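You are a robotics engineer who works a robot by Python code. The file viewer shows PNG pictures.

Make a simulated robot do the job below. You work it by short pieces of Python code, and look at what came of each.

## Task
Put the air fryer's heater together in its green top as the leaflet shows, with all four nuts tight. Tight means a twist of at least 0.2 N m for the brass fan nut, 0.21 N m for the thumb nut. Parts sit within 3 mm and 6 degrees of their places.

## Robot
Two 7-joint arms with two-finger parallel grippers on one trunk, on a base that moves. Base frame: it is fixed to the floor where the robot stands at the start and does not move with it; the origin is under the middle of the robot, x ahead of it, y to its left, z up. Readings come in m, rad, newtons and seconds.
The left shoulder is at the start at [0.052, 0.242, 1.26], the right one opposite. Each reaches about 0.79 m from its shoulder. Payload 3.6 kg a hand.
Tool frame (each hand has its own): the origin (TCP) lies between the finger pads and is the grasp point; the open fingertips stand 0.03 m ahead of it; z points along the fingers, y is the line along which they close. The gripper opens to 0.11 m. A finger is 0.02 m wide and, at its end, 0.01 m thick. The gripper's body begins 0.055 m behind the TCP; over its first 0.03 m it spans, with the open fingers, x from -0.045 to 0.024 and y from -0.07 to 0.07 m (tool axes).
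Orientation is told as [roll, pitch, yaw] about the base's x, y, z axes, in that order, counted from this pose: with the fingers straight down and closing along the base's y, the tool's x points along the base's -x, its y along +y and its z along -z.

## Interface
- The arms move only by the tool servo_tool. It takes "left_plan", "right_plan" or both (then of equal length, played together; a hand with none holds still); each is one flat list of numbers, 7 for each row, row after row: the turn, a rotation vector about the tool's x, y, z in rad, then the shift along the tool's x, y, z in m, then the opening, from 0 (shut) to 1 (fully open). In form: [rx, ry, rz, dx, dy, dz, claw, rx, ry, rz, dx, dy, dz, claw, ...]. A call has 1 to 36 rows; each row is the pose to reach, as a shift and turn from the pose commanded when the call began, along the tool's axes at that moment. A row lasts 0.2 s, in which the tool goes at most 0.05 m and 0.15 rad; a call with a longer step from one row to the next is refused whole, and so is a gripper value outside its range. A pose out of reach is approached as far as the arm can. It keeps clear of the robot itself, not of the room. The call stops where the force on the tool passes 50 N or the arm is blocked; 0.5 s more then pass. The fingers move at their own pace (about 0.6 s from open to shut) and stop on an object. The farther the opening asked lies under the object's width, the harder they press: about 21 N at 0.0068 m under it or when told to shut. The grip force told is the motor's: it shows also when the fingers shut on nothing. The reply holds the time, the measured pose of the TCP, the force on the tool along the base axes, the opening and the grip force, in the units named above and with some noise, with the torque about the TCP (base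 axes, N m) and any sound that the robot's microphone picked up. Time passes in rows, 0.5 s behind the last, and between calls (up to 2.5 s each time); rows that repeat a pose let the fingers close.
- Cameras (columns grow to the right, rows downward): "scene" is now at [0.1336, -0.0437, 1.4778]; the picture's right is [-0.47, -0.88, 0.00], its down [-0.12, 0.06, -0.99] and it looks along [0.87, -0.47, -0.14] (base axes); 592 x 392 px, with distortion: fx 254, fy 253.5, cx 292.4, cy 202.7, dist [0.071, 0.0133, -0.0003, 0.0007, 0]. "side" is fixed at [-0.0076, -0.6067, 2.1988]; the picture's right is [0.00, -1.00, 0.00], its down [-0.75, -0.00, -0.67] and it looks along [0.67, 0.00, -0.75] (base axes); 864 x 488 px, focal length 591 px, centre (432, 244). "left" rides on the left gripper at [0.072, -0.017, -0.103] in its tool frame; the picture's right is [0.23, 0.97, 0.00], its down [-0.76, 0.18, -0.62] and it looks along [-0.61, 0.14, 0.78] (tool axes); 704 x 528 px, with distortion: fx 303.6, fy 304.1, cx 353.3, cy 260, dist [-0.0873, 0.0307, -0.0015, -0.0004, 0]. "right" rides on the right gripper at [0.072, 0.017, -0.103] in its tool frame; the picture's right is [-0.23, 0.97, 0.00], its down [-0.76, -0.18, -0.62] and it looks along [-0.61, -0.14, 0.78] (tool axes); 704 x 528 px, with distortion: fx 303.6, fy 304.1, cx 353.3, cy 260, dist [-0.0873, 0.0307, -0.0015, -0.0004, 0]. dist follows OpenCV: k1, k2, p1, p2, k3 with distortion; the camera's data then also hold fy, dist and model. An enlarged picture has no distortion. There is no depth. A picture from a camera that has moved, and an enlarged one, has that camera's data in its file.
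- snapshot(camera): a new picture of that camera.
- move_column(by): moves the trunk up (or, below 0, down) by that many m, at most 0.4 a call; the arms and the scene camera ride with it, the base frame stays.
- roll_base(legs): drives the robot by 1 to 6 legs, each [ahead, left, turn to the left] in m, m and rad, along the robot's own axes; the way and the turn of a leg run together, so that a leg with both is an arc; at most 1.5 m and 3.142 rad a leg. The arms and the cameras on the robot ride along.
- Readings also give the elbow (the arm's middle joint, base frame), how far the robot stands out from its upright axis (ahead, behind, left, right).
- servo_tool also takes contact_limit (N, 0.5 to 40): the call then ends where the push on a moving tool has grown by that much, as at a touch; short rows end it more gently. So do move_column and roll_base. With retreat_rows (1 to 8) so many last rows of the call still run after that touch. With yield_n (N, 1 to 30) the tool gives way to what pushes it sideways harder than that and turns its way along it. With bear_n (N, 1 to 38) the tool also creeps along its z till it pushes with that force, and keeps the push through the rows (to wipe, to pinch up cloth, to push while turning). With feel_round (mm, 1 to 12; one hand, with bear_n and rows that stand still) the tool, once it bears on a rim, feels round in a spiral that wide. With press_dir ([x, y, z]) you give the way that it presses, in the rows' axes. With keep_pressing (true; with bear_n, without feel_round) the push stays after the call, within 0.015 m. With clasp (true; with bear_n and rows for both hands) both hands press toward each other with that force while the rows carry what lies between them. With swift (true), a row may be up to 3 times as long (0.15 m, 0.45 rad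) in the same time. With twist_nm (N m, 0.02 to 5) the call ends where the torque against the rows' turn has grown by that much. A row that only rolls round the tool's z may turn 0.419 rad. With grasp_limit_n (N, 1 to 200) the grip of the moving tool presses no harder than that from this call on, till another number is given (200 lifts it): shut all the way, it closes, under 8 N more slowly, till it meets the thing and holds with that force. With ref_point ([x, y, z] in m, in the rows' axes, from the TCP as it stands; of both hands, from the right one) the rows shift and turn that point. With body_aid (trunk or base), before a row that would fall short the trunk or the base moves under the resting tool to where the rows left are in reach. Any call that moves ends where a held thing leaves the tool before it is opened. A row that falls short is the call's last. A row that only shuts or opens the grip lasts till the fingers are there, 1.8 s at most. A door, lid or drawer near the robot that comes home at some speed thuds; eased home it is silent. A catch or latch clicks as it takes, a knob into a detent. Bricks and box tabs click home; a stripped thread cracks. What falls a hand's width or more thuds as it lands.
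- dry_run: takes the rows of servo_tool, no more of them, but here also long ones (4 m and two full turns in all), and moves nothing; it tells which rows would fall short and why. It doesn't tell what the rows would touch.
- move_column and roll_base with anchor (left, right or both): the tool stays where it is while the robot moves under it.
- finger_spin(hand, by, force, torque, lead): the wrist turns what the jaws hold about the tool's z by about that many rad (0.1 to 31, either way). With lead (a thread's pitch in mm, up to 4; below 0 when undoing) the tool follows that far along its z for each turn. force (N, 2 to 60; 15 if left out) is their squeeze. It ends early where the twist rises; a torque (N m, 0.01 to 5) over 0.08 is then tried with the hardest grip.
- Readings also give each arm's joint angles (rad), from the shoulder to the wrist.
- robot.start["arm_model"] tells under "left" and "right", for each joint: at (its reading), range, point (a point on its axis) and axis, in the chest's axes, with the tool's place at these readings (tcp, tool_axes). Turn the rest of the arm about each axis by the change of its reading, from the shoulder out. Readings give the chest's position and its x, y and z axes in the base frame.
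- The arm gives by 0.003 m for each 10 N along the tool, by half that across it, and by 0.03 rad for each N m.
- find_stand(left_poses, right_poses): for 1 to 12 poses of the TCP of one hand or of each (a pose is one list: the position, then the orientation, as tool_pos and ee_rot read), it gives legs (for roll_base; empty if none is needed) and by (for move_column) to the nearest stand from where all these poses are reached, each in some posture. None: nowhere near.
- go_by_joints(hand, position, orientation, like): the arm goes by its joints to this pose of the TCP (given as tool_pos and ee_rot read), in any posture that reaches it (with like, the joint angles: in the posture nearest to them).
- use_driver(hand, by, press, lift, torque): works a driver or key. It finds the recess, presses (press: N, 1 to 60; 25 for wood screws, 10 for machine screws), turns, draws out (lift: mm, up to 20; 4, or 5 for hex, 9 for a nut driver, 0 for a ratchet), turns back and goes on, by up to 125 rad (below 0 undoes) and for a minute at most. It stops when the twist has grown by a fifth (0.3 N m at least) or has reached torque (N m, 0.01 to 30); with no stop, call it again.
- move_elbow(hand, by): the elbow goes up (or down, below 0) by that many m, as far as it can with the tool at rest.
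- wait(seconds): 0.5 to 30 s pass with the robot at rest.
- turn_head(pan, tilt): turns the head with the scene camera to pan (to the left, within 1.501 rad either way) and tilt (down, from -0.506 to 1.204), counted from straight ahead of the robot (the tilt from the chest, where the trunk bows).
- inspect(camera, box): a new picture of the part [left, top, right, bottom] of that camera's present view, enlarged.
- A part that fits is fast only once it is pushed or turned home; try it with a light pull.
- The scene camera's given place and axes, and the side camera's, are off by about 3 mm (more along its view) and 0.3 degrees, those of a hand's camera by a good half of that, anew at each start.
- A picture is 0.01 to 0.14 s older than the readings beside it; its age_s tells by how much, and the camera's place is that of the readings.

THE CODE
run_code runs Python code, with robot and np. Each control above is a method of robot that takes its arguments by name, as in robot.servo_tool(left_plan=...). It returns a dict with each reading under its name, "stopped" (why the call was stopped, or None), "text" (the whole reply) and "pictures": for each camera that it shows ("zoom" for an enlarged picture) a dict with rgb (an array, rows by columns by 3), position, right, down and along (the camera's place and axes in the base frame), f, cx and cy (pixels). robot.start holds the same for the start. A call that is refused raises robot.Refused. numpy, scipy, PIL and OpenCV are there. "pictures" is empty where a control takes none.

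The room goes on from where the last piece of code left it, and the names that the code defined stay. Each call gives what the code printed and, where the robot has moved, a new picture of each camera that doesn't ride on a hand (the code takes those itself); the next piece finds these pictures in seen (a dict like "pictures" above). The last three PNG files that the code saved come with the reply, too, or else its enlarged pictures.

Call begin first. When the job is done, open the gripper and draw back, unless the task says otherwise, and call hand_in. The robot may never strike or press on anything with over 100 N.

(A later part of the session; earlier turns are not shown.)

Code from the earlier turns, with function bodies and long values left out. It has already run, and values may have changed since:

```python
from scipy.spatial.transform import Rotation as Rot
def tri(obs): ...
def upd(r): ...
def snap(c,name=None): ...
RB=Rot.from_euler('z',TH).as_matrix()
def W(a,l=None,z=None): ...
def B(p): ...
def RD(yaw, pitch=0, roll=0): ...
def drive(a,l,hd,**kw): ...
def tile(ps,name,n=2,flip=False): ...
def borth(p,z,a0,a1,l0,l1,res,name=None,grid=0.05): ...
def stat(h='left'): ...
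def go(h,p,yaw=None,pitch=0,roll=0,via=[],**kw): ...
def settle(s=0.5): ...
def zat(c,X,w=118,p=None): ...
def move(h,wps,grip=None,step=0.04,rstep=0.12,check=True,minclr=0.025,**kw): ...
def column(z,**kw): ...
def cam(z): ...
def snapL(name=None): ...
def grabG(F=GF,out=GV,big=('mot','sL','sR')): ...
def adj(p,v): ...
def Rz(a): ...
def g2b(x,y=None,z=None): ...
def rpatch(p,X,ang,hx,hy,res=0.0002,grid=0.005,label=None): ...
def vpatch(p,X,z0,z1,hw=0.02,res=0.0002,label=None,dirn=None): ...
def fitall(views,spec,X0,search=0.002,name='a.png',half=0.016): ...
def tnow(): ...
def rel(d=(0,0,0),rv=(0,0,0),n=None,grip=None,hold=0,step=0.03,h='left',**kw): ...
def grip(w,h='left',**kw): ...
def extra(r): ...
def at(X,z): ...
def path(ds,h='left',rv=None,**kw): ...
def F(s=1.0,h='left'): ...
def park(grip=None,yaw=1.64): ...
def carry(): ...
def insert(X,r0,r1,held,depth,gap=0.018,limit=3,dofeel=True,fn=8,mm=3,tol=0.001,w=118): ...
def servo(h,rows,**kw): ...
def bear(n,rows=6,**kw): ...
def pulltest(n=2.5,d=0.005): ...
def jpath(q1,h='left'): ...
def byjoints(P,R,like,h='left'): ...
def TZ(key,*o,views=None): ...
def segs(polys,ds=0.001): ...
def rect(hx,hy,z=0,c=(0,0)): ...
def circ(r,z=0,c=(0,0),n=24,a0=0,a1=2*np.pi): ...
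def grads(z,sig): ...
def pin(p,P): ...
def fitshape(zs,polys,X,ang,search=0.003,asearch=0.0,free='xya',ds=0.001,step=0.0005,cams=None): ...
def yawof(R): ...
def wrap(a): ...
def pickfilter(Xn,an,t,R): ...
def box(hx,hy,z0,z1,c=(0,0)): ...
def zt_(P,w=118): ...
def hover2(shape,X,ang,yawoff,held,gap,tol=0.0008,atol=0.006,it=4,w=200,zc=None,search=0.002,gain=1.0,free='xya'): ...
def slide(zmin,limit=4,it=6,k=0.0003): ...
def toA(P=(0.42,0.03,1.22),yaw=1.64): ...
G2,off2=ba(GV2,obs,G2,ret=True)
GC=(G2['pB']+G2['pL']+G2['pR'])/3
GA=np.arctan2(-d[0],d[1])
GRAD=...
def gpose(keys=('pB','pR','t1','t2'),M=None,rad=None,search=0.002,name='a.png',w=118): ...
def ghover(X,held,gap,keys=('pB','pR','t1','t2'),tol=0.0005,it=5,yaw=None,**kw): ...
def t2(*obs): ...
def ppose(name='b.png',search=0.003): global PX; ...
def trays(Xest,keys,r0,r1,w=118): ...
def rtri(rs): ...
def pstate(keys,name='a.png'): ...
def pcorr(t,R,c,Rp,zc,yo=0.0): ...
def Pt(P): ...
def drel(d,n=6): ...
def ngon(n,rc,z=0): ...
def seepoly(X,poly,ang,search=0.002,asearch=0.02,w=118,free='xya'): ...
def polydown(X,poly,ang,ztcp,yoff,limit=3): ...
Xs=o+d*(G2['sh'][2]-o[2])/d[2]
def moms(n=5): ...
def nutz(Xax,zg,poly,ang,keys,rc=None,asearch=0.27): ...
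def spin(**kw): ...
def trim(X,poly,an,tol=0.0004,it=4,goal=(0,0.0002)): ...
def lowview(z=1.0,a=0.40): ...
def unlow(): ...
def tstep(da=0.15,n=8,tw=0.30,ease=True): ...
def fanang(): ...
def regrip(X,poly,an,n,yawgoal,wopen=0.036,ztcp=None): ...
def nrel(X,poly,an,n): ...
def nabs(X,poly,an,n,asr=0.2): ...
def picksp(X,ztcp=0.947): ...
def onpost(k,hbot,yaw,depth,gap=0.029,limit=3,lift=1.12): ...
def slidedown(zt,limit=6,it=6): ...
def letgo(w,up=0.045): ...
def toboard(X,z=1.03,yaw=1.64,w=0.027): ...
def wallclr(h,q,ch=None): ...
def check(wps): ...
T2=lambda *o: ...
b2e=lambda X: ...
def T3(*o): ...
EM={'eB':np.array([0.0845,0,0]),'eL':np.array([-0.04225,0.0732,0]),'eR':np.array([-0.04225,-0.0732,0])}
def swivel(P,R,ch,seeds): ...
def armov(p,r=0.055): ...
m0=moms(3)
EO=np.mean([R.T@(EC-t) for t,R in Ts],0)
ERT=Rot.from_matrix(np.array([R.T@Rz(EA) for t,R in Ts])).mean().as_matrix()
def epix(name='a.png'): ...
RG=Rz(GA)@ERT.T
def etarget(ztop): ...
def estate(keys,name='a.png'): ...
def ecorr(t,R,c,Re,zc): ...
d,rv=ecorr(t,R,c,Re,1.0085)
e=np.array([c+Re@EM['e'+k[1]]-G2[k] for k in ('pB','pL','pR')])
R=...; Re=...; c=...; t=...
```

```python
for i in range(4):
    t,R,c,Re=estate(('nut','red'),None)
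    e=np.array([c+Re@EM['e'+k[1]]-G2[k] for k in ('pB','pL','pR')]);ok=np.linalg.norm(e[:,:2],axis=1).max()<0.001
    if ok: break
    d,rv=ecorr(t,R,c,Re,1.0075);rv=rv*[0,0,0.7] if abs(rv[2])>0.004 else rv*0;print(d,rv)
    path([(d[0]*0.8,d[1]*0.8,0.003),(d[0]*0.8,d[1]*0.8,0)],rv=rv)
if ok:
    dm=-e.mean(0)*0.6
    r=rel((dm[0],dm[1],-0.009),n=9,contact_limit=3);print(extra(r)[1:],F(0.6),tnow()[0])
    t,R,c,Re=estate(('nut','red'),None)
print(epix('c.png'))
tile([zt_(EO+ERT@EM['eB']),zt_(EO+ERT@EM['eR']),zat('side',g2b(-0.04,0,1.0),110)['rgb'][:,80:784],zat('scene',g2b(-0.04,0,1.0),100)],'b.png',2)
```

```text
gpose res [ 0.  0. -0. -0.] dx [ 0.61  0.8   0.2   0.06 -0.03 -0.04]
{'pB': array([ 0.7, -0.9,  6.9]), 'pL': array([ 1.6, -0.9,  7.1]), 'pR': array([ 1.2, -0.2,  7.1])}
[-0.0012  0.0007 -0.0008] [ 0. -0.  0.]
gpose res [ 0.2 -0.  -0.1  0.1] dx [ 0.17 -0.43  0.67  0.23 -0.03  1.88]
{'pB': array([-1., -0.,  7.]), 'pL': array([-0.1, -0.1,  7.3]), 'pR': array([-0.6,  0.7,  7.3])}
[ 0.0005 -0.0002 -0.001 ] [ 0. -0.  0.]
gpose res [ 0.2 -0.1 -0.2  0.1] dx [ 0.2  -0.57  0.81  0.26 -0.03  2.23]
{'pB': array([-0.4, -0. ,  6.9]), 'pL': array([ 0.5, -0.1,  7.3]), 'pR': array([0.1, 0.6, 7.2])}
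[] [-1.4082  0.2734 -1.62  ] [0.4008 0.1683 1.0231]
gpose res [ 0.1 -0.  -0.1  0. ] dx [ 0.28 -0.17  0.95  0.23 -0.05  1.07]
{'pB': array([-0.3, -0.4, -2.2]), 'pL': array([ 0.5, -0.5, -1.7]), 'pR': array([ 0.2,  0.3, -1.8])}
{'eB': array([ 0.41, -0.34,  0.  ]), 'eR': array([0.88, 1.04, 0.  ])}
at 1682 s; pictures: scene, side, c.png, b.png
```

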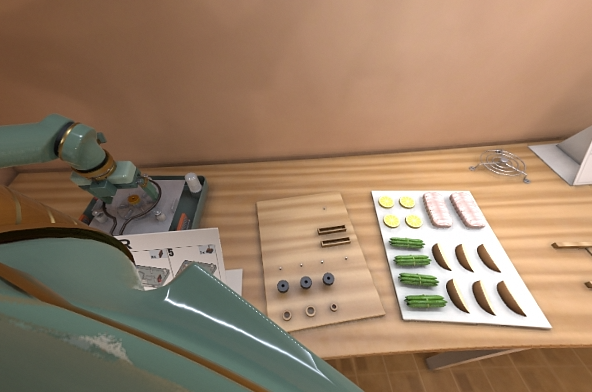

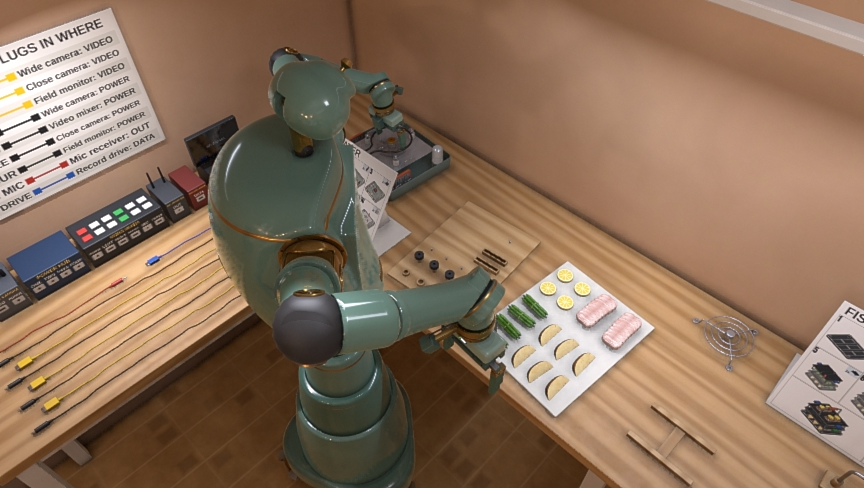

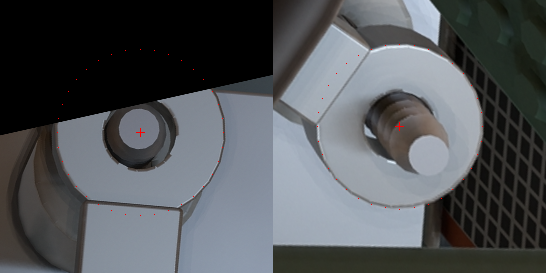

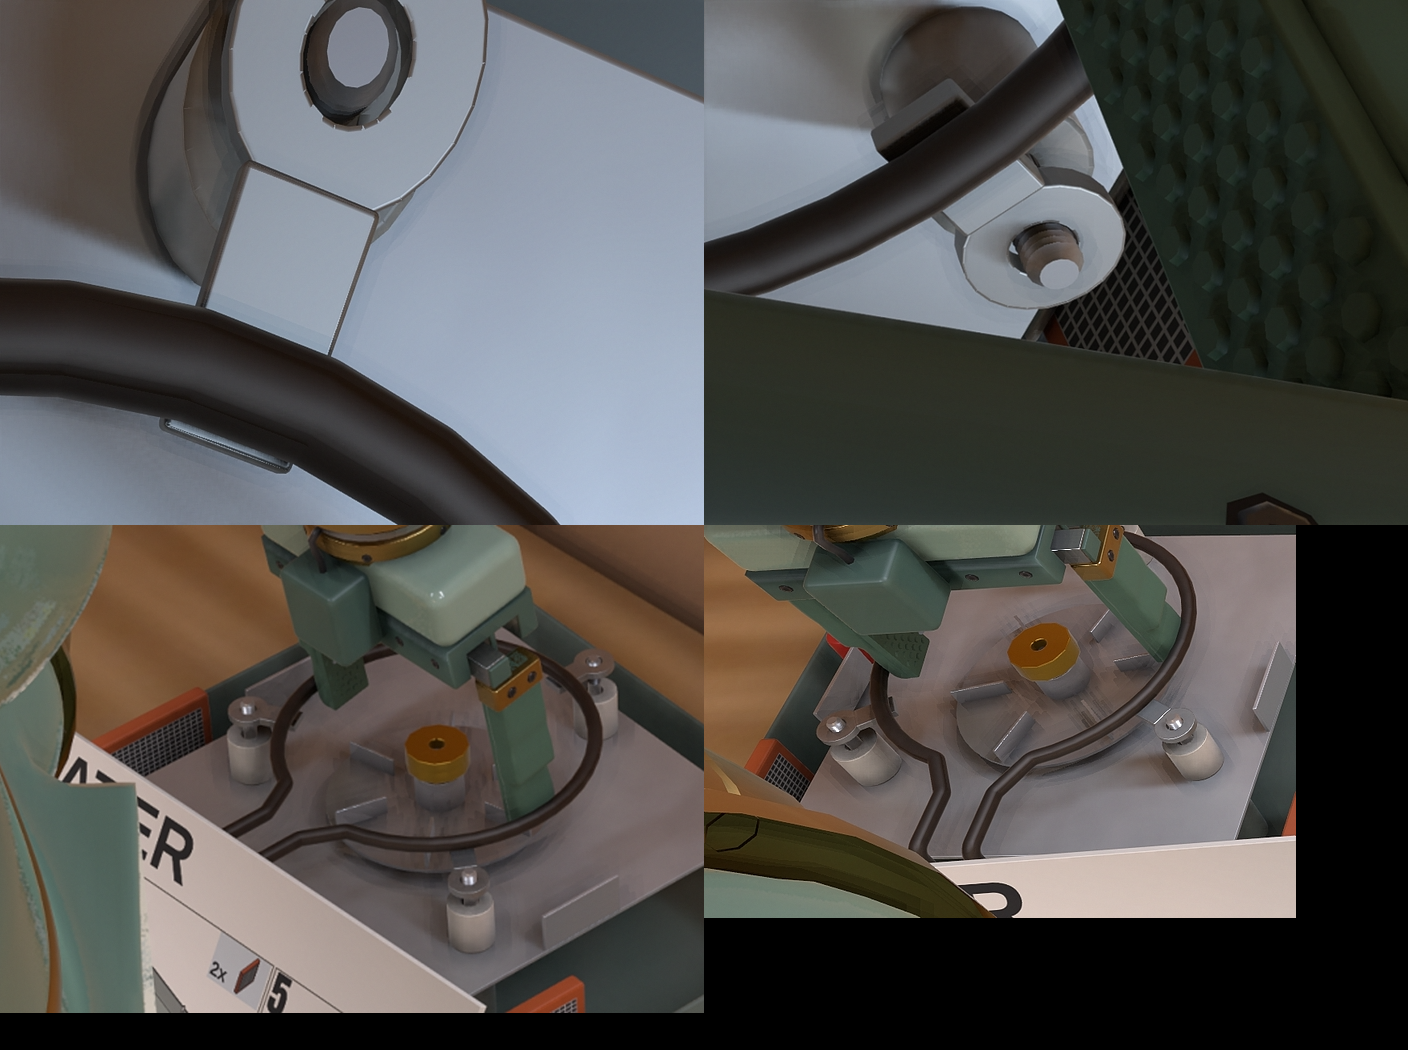

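```python
r=rel((-0.0003,0.0001,-0.014),n=14,contact_limit=5);print(extra(r)[1:],F(0.6),tnow()[0])
t,R,c,Re=estate(('nut','red'),None)
print(epix('c.png'));print(moms(2)-m0)
tile([zt_(EO+ERT@EM['eB']),zt_(EO+ERT@EM['eR']),zat('side',g2b(-0.04,0,1.0),110)['rgb'][:,80:784],zat('scene',g2b(-0.04,0,1.0),100)],'b.png',2)
```

```text
STOPPED: stopped in row 14 (left hand): the force on the tool changed by as much as was asked; the commanded pose now l
["stopped in row 14 (left hand): the force on the tool changed by as much as was asked; the commanded pose now lies on the row's line, as far along as the tool got"] [1.1087 0.2287 1.07  ] [0.4003 0.1679 1.0139]
gpose res [ 0.1 -0.  -0.1  0. ] dx [ 0.56  0.44  0.47  0.18 -0.03  1.08]
{'pB': array([ -0.6,  -0.2, -12. ]), 'pL': array([  0.2,  -0.4, -11.4]), 'pR': array([ -0. ,   0.3, -11.4])}
{'eB': array([-0.21, -0.08, -0.  ]), 'eR': array([-0. ,  0.3,  0. ])}
[-0.0213 -0.0525 -0.0217]
at 1692 s; pictures: scene, side, c.png, b.png
```

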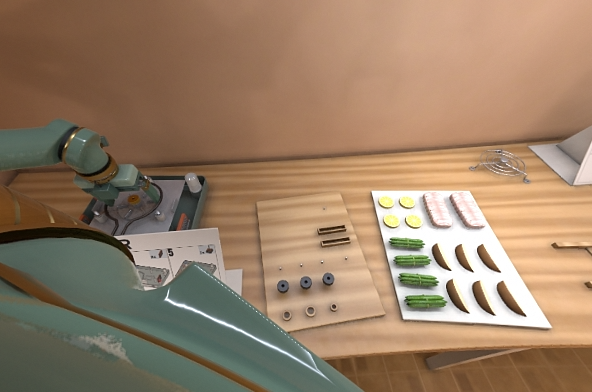

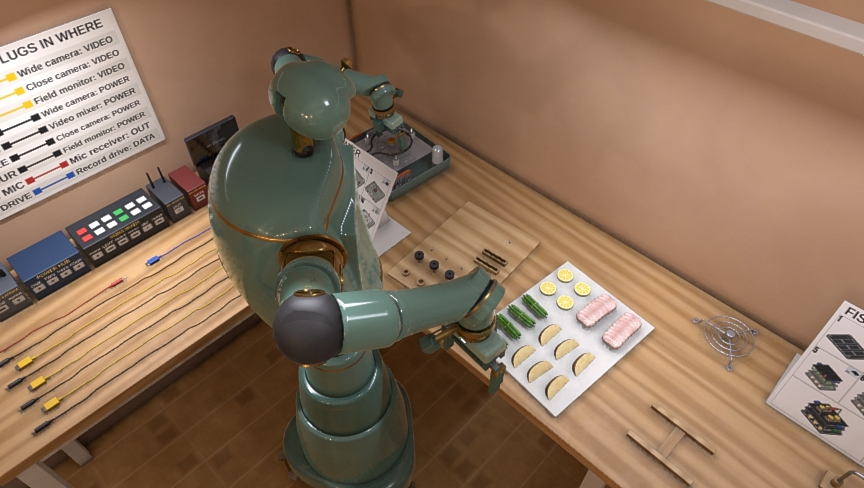

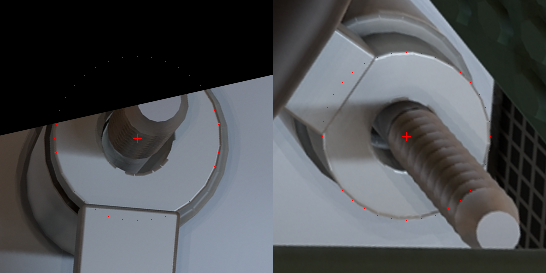

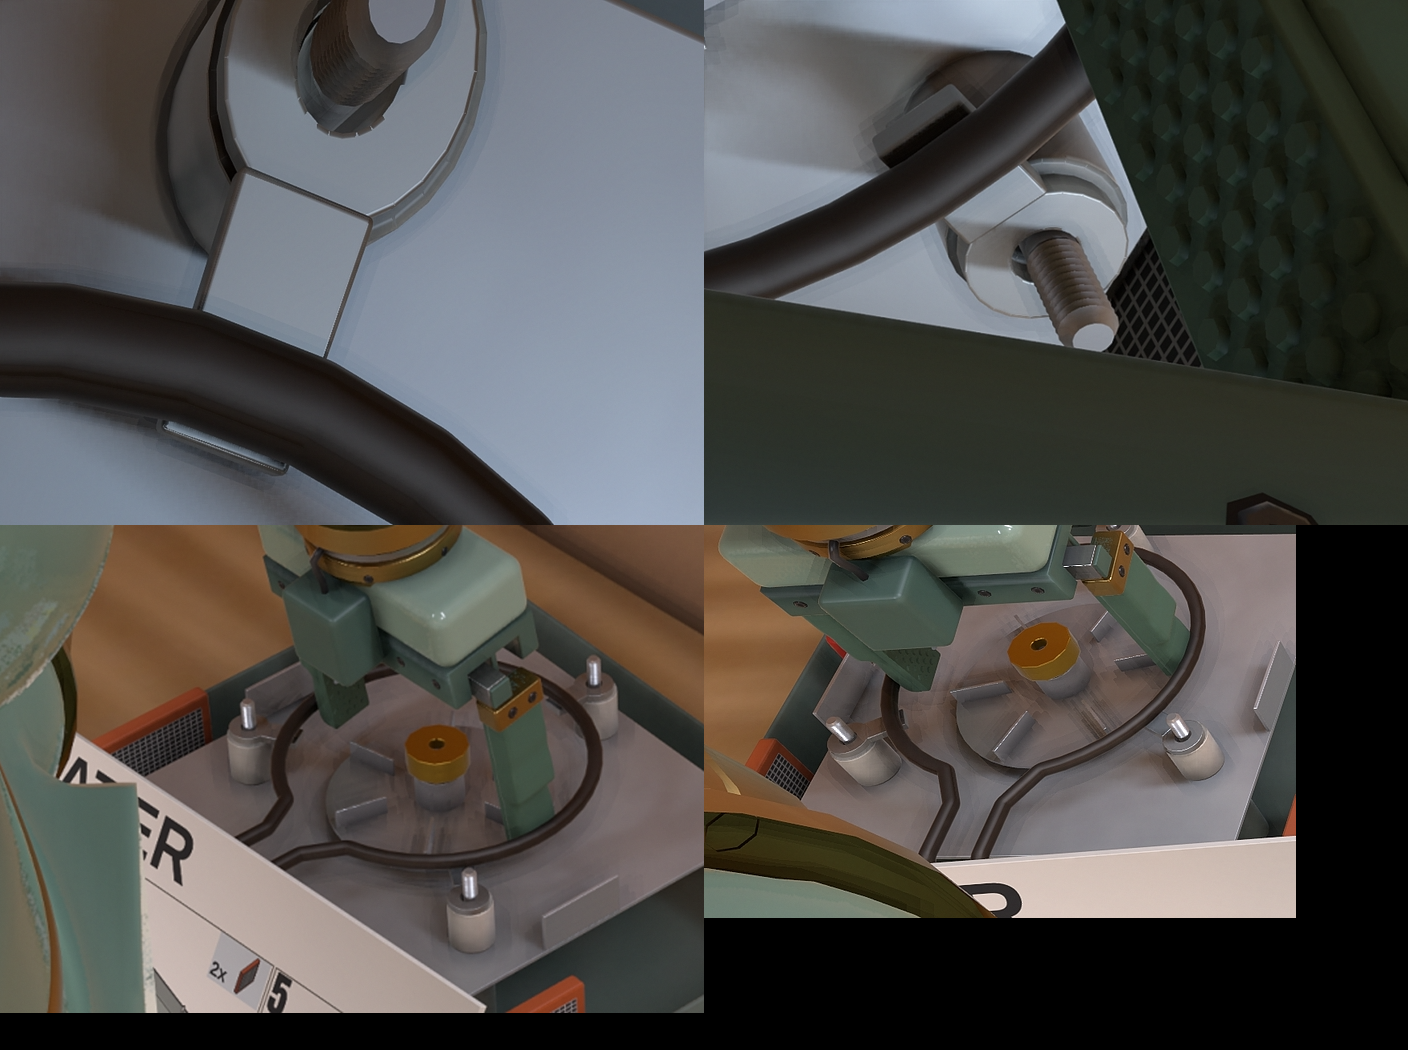

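```python
r=grip(0.097);print(F(0.6),[l for l in r['text'].split('\n') if 'heard' in l])
r=rel((0,0,0.025),n=5,contact_limit=3);assert not r['stopped'];rel((0,0,0.05))
go('left',(0.40,0.15,1.14),3.1,0,grip=0.05);column(1.45,anchor='left')
FG4={k:G2[k] for k in ('pB','pL','pR')};FG4['nut']=G2['nut'];FG4['term']=g2b(-0.1085,0,0.98)
V11=[]
for P,yaw in [((0.41,0.17,1.13),3.1),((0.39,0.15,1.13),1.5),((0.39,0.17,1.13),4.3)]:
    go('left',P,yaw,grip=0.0);grabG(FG4,V11,big=())
spec={k:(k,*GRAD[k]) for k in ('pB','pL','pR')};X0=dict(FG4)
for k in 'BLR': spec['e'+k]=('p'+k,0.008,0.0086);X0['e'+k]=at(G2['p'+k],0.9885)
P11,vv=fitall(V11,spec,X0,search=0.002)
for k in 'BLR': print(k,P11['p'+k],((P11['e'+k]-P11['p'+k])*1000).round(1))
tile([v['term'] for v in V11 if 'term' in v]+[V11[0]['full']],'b.png',2);stat()
```

```text
[-0.1263  0.0454  0.14  ] []
['full', 'pB', 'pL', 'pR', 'nut', 'term']
['full', 'pB', 'pL', 'pR', 'nut', 'term']
['full', 'pB', 'pL', 'pR', 'nut', 'term']
ba rms 3.09 bad [('pL', 1, array([5.7, 3. ])), ('pR', 2, array([8.4, 0.1])), ('eL', 1, array([ -8.6, -12.5]))]
B [0.4885 0.1605 1.0031] [ -0.5  -0.2 -13. ]
L [0.3686 0.2437 1.0024] [ -0.2   0.3 -12.6]
R [0.3562 0.0982 1.002 ] [ -0.5   0.2 -12.4]
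left B [0.3905 0.1703 1.1302] rpy [ 0.003 -0.002 -1.987] F [-0.3 -0.1 -0.4] w 0.0 gf 14.8 q [ 1.75  1.96 -2.09  1.68 -2.08  1.44  1.2 ] clr [0.191 0.152 0.13  0.212] chz 1.451
at 1711 s; pictures: scene, side, a.png, b.png
```

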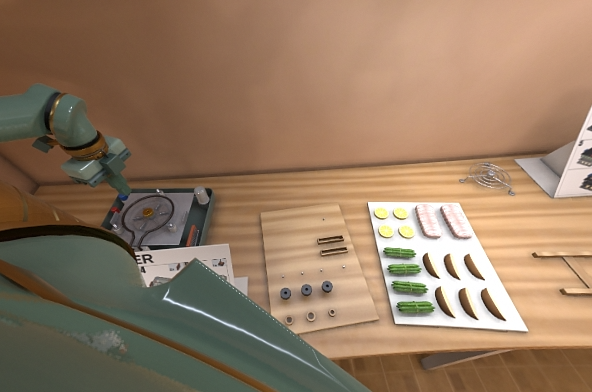

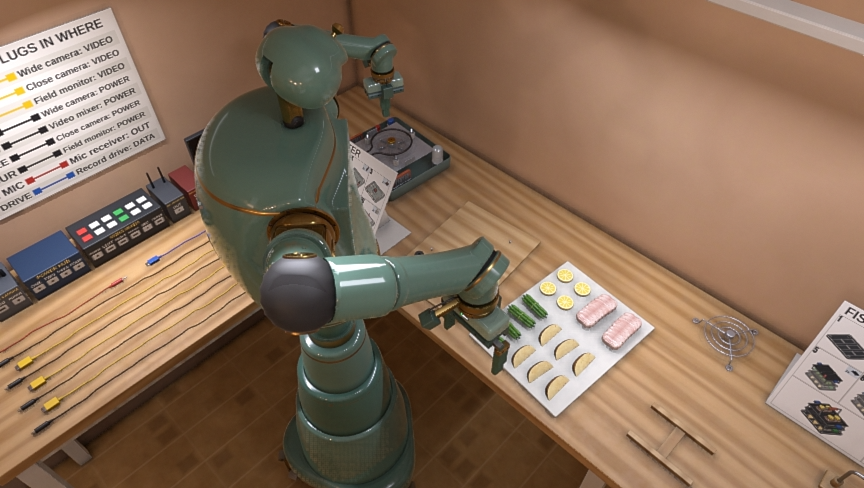

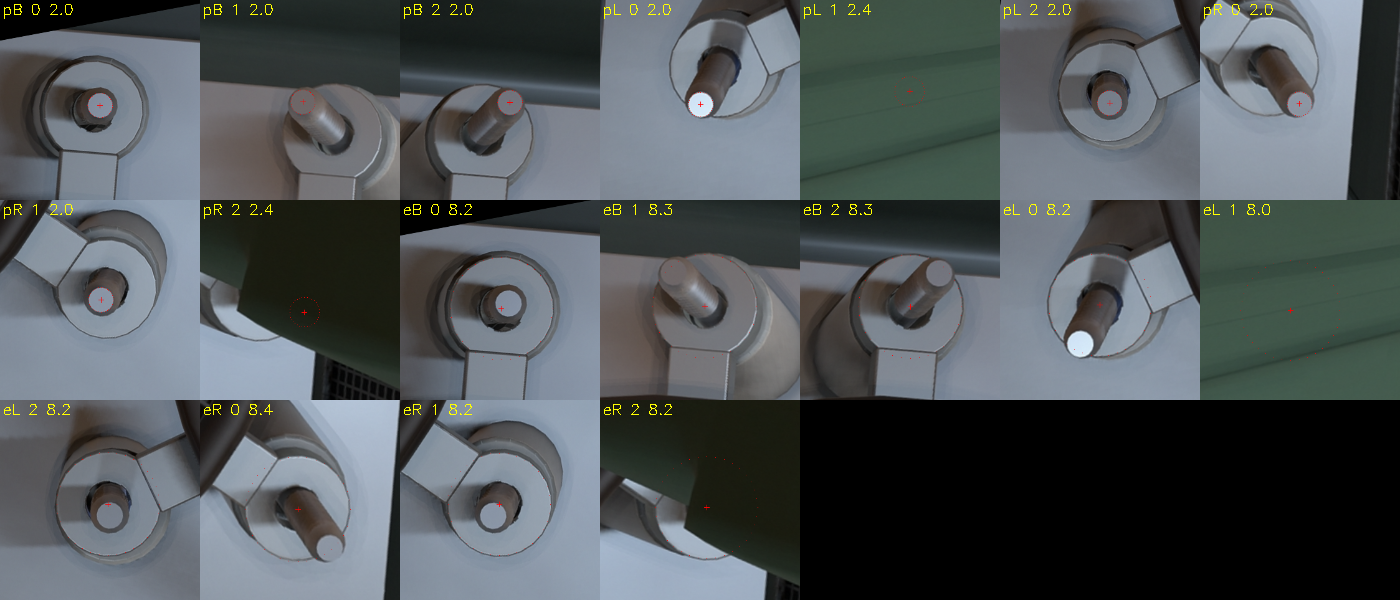

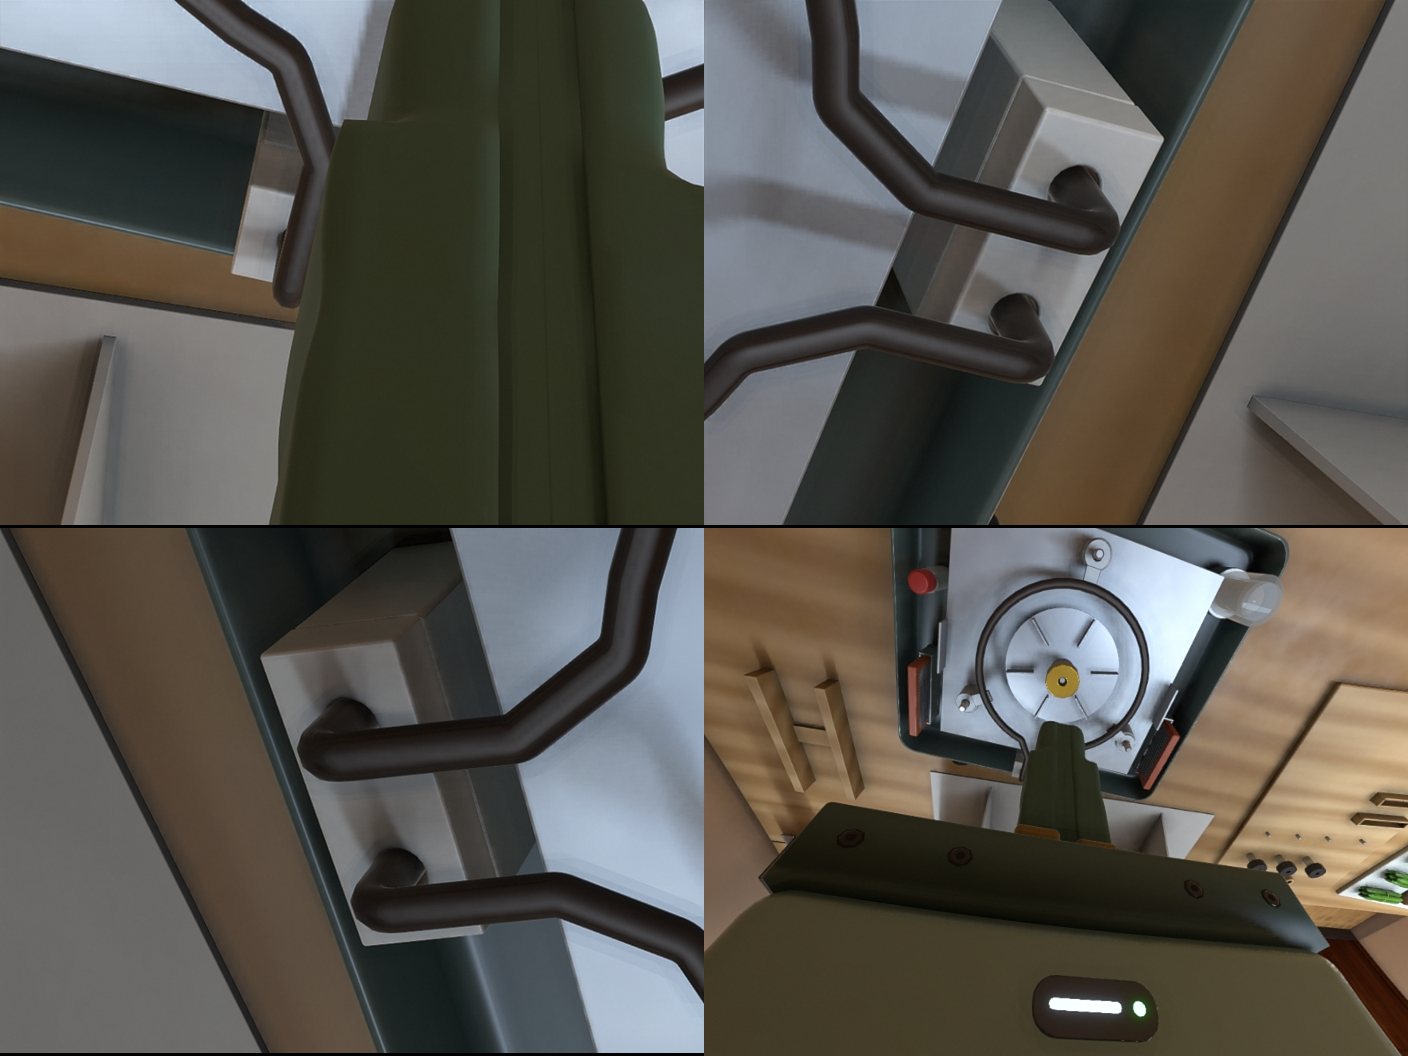

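```python
go('left',(0.40,0.0,1.16),np.pi/2,via=[(W(0.40,0.12,1.16),RD(3.0))],grip=0.9)
lowview(1.0)
zs3=[zat('left',at(G2[k],0.985),118) for k in ('pR','pB')]
tile(zs3,'a.png',2,flip=True)
unlow();park(grip=0.5)
drive(-0.37,-0.36,-0.7);drive(-0.37,-1.0,-0.7);stat()
p=seen['scene'] if False else snap('scene');tile([zat('scene',(0.53,-0.965,0.93),110)],'b.png',1)
```

```text
left B [ 0.4015 -0.0975  1.0022] rpy [ 0.001 -0.804  1.576] F [-0.1 -0.4 -0.5] w 0.1099 gf 0.1 q [ 1.13  0.65 -1.94  1.08 -2.52  1.98 -0.91] clr [0.125 0.118 0.115 0.198] chz 1.4495
drive None [-0.3694 -0.3572 -0.7   ]
drive None [-0.3589 -1.0028 -0.702 ]
left B [ 0.2058 -0.9636  1.151 ] rpy [ 0.005 -0.004  1.639] F [ 0.6  0.8 -0.4] w 0.055 gf 0.0 q [ 1.39  1.2  -1.67  1.77 -2.16  1.56 -0.67] clr [0.591 0.591 0.773 0.896] chz 1.4499
at 1732 s; pictures: scene, side, a.png, b.png
```

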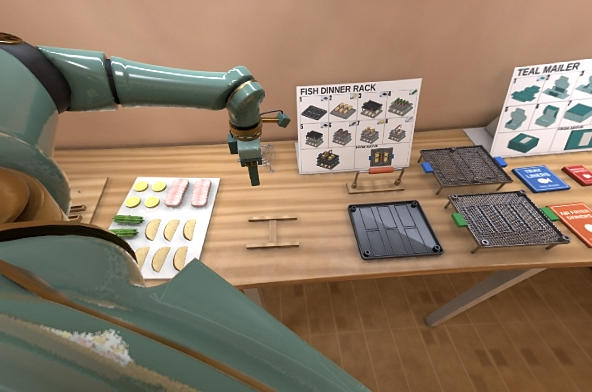

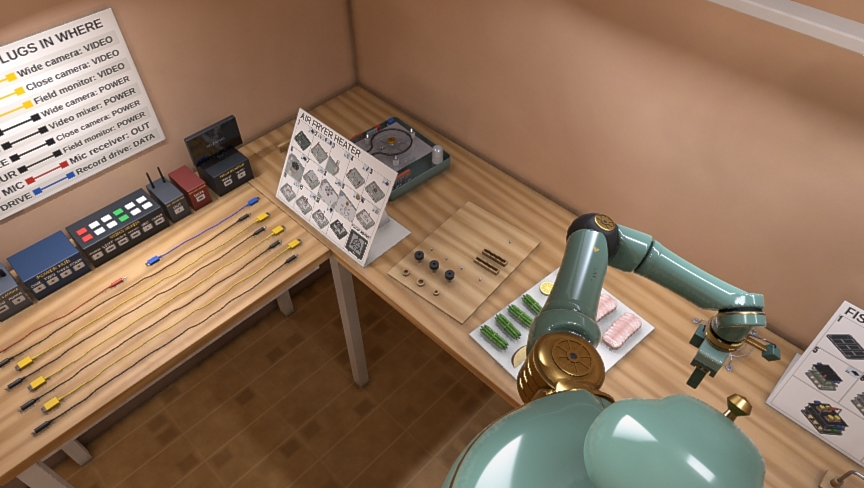

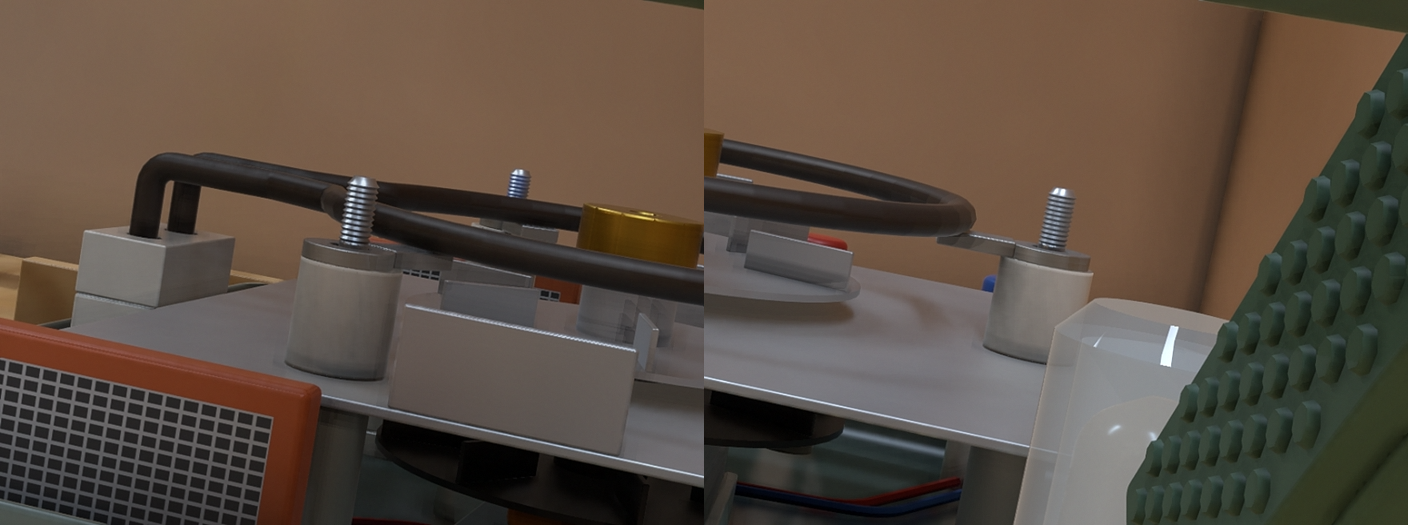

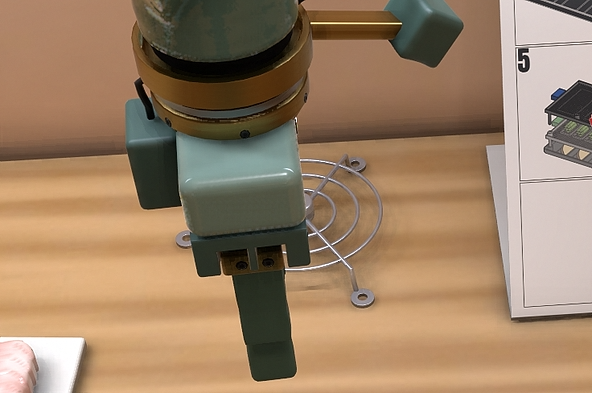

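```python
go('left',(0.15,-0.76,1.20),0.6,grip=0.05/0.11)
drive(-0.36,-1.22,-0.7);drive(-0.175,-1.21,-0.7);settle();stat()
upd(robot.turn_head(pan=0.85,tilt=0.8))
ps=snap('scene');pd=snap('side')
zg=zat('scene',(0.53,-0.965,0.92),110);tile([ps,zg],'a.png',2)
tile([borth(ps,0.90,0.35,0.70,-1.25,-0.85,0.0006,grid=0.05)],'b.png',1)
```

```text
drive None [-0.3523 -1.2185 -0.704 ]
drive None [-0.1797 -1.2111 -0.7   ]
left B [ 0.3277 -0.9683  1.1996] rpy [-0.004 -0.001  0.603] F [-0.2 -0.6 -0.2] w 0.05 gf 0.1 q [ 1.39  1.91 -1.63  2.12 -2.11  1.58 -2.08] clr [0.656 0.656 0.79  0.878] chz 1.4474
at 1740 s; pictures: scene, side, a.png, b.png
```

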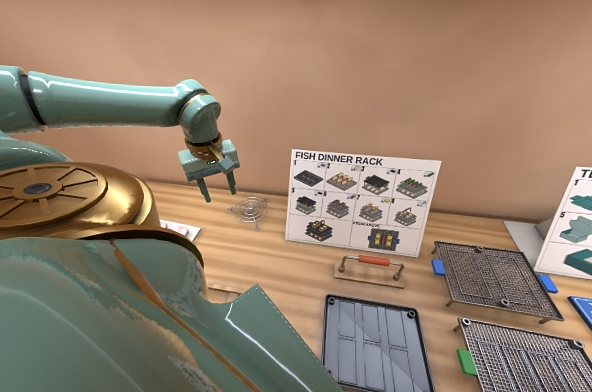

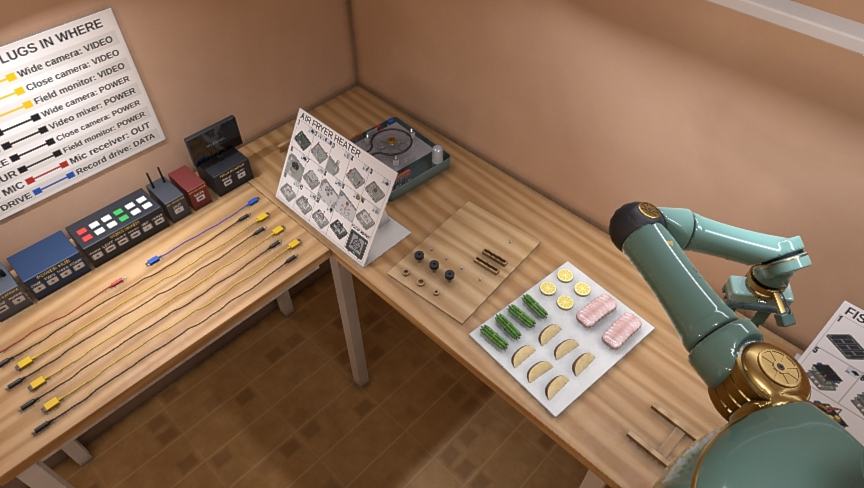

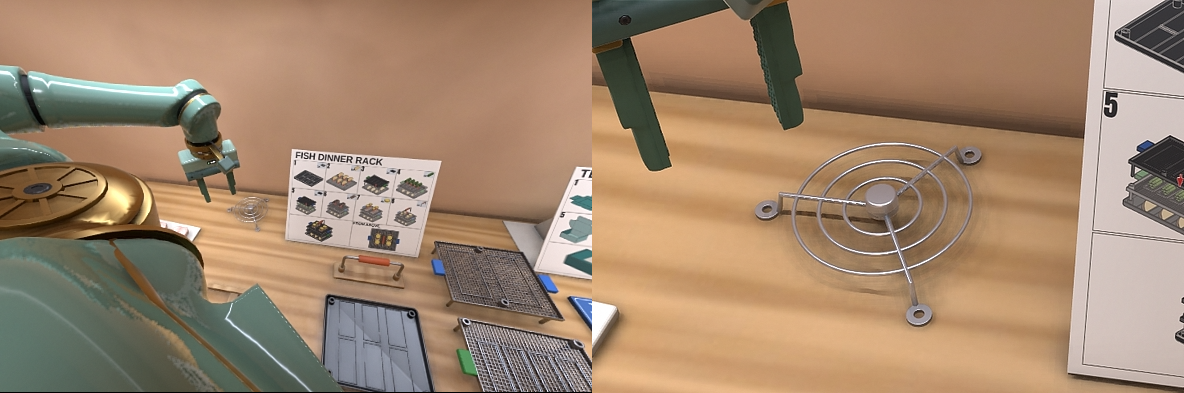

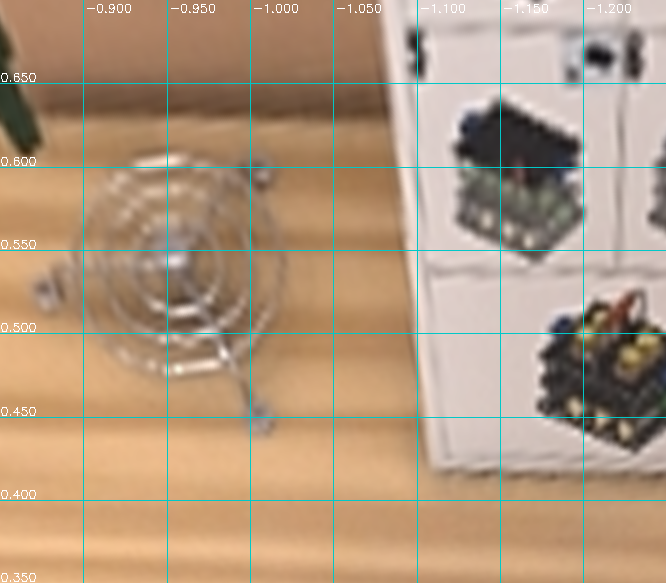

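```python
UF={'u1':np.array([0.523,-0.879,0.903]),'u2':np.array([0.596,-1.007,0.903]),'u3':np.array([0.448,-1.006,0.903]),'knob':np.array([0.522,-0.964,0.935])}
UV=[]
for P,y in [((0.50,-0.96,1.10),0.1),((0.49,-0.94,1.10),1.2),((0.47,-0.92,1.10),0.6)]:
    check([(P,y)])
    go('left',P,y,grip=0.02/0.11);grabG(UF,UV,big=());stat()
tile([v['full'] for v in UV],'a.png',2)
tile([v[k] for v in UV[:2] for k in ('knob','u3') if k in v],'b.png',2)
```

```text
((0.5, -0.96, 1.1), 0.1) every row is in reach [0.665 0.665 0.796 0.857] [1.398 0.056] [ 1.3   1.37 -1.77  1.17 -1.79  1.3  -2.93] elbow [ 0.25 -0.87  1.42] wrist [ 0.5  -0.96  1.29]
['full', 'u1', 'u2', 'u3', 'knob']
left B [ 0.4993 -0.9625  1.102 ] rpy [-0.002 -0.002  0.098] F [-0.3  0.3  0.4] w 0.02 gf 0.1 q [ 1.25  1.37 -1.71  1.18 -1.81  1.31 -2.92] clr [0.741 0.741 0.828 0.859] chz 1.4478
((0.49, -0.94, 1.1), 1.2) every row is in reach [0.728 0.728 0.804 0.865] [1.383 0.046] [ 1.21  1.43 -1.69  1.21 -1.8   1.29 -1.85] elbow [ 0.24 -0.85  1.42] wrist [ 0.49 -0.94  1.29]
['full', 'u1', 'u2', 'u3', 'knob']
left B [ 0.4904 -0.9386  1.098 ] rpy [0.    0.    1.202] F [-0.7 -0.7 -0.7] w 0.02 gf 0.1 q [ 1.17  1.43 -1.65  1.2  -1.8   1.29 -1.85] clr [0.727 0.727 0.802 0.907] chz 1.4478
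((0.47, -0.92, 1.1), 0.6) every row is in reach [0.71  0.71  0.778 0.847] [1.363 0.086] [ 1.16  1.51 -1.67  1.3  -1.79  1.26 -2.43] elbow [ 0.23 -0.83  1.43] wrist [ 0.47 -0.92  1.29]
['full', 'u1', 'u2', 'u3', 'knob']
left B [ 0.4703 -0.9195  1.1001] rpy [0.005 0.004 0.601] F [1.  0.1 0.7] w 0.02 gf 0.0 q [ 1.14  1.51 -1.64  1.3  -1.8   1.27 -2.43] clr [0.71  0.71  0.777 0.848] chz 1.4478
at 1748 s; pictures: scene, side, a.png, b.png
```

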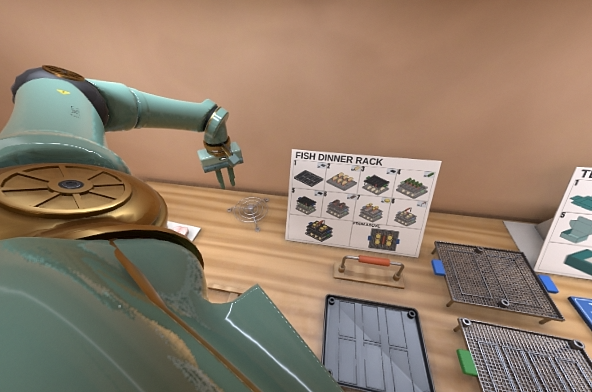

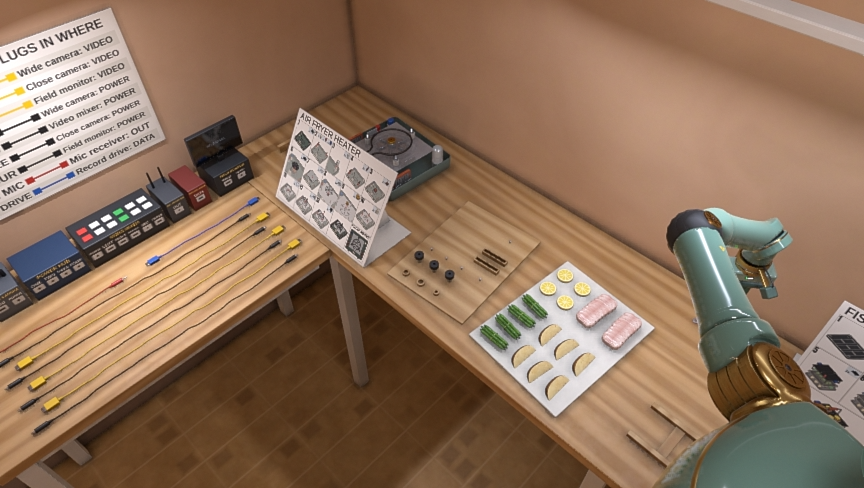

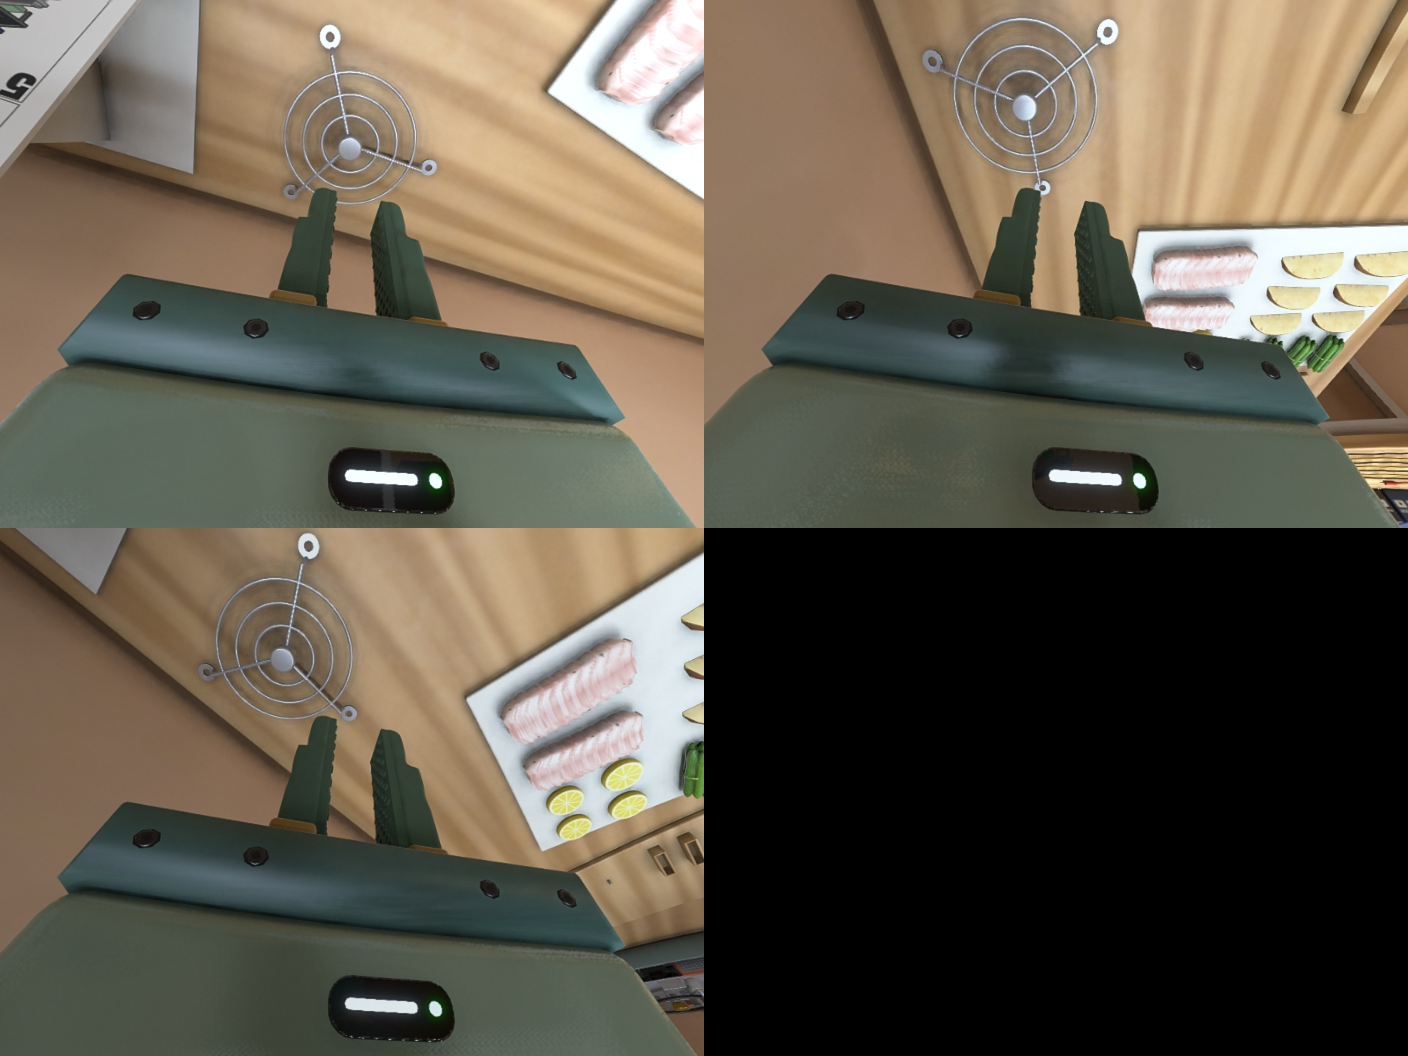

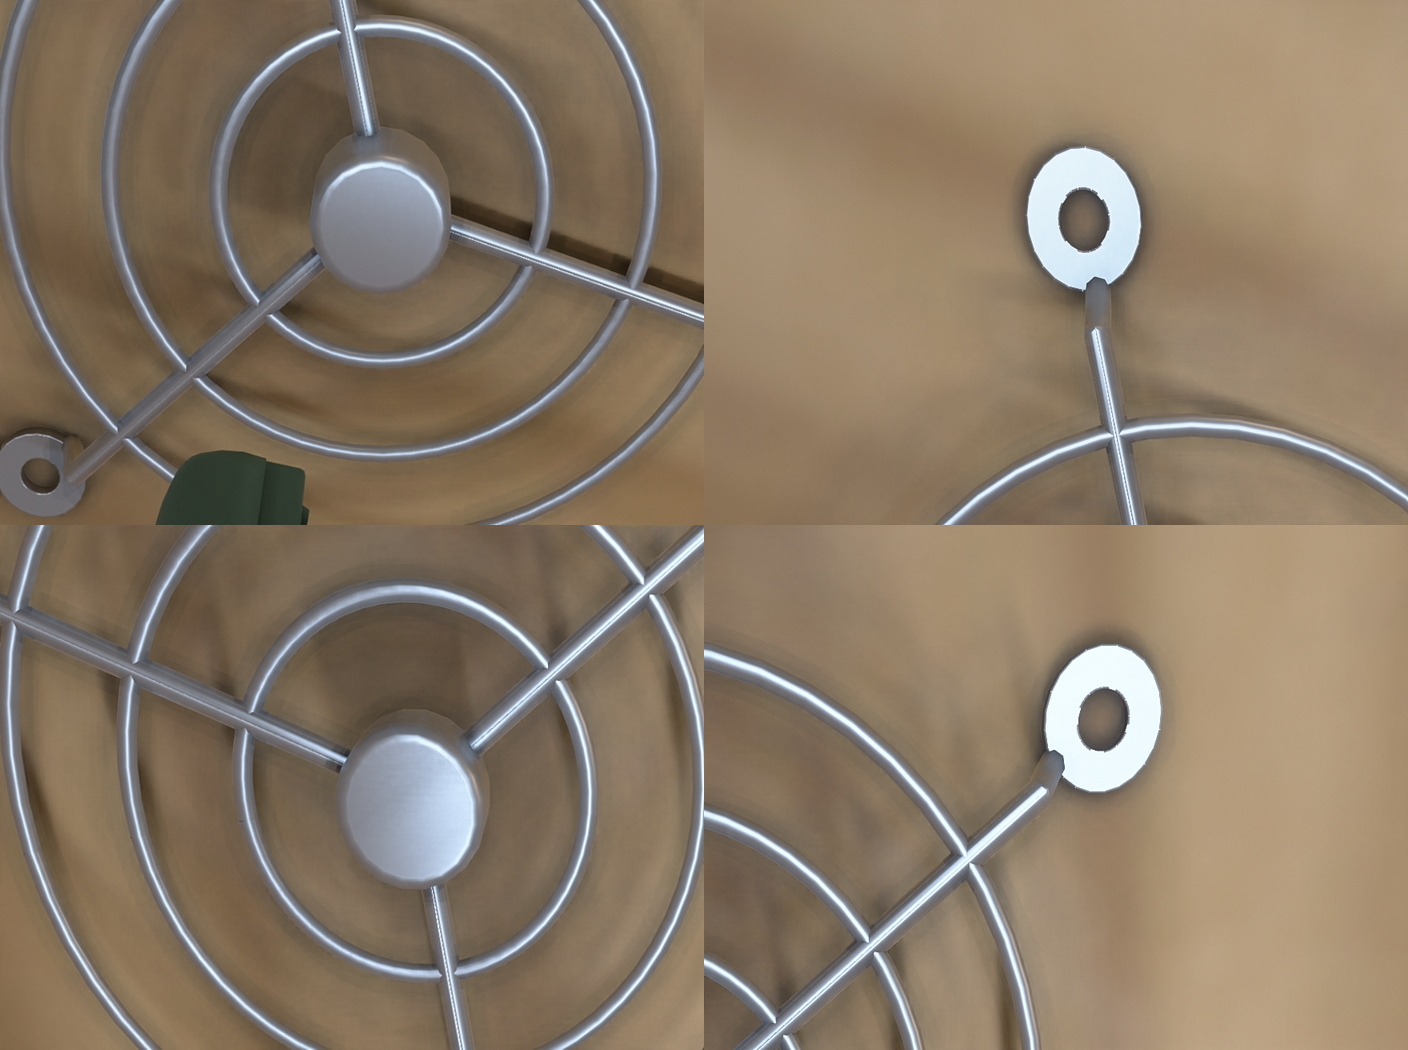

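```python
TU=lambda *o: (lambda X,e:(B(X),round(e.max()*1000,2)))(*tri([(cam(UV[i][k]),u,v) for i,k,u,v in o]))
print('knob',TU((0,'knob',381,228),(1,'knob',410,283)));print('u3',TU((0,'u3',380,220),(1,'u3',399,195)))
print('wire x u3 outer',TU((0,'u3',412,433),(1,'u3',262,333)));print('wire x inner',TU((0,'knob',347,28),(1,'knob',551,148)))
U0={k:TU(*[(i,'full',*uv) for i,uv in enumerate(uvs)])[0] for k,uvs in {'u1':[(429,167),(338,187),(349,186)],'u2':[(291,191),(228,61),(206,143)],'u3':[(330,37),(403,32),(308,18)]}.items()}
print(U0)
PU,vv=fitall(UV,{k:(k,0.0079,0.0087) for k in U0},U0,search=0.002);print(PU)
UC=np.mean(list(PU.values()),0);UA=np.arctan2(*(PU['u1']-UC)[[1,0]]);print(UC,UA,[np.linalg.norm(v-UC).round(4) for v in PU.values()])
tile([vpatch(adj(UV[i]['knob'],vv[i]),UC,0.90,0.97,0.03,0.00015) for i in (0,1)]+[rpatch(adj(UV[i]['knob'],vv[i]),at(UC,0.937),0,0.03,0.03,res=0.00015) for i in (0,1)],'b.png',2)
```

```text
knob (array([ 0.5151, -0.962 ,  0.935 ]), np.float64(0.1))
u3 (array([ 0.4416, -1.0036,  0.9061]), np.float64(0.3))
wire x u3 outer (array([ 0.4634, -0.9914,  0.9225]), np.float64(0.3))
wire x inner (array([ 0.4928, -0.9747,  0.9231]), np.float64(0.34))
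{'u1': array([ 0.5171, -0.8749,  0.8997]), 'u2': array([ 0.5898, -1.0052,  0.9012]), 'u3': array([ 0.4419, -1.0036,  0.904 ])}
ba rms 0.06 bad []
{'u1': array([ 0.5161, -0.8766,  0.9046]), 'u2': array([ 0.5888, -1.0046,  0.9046]), 'u3': array([ 0.4417, -1.0035,  0.9048])}
[ 0.5156 -0.9615  0.9047] 1.5640653375248237 [np.float64(0.085), np.float64(0.085), np.float64(0.0849)]
at 1748 s; pictures: a.png, b.png
```

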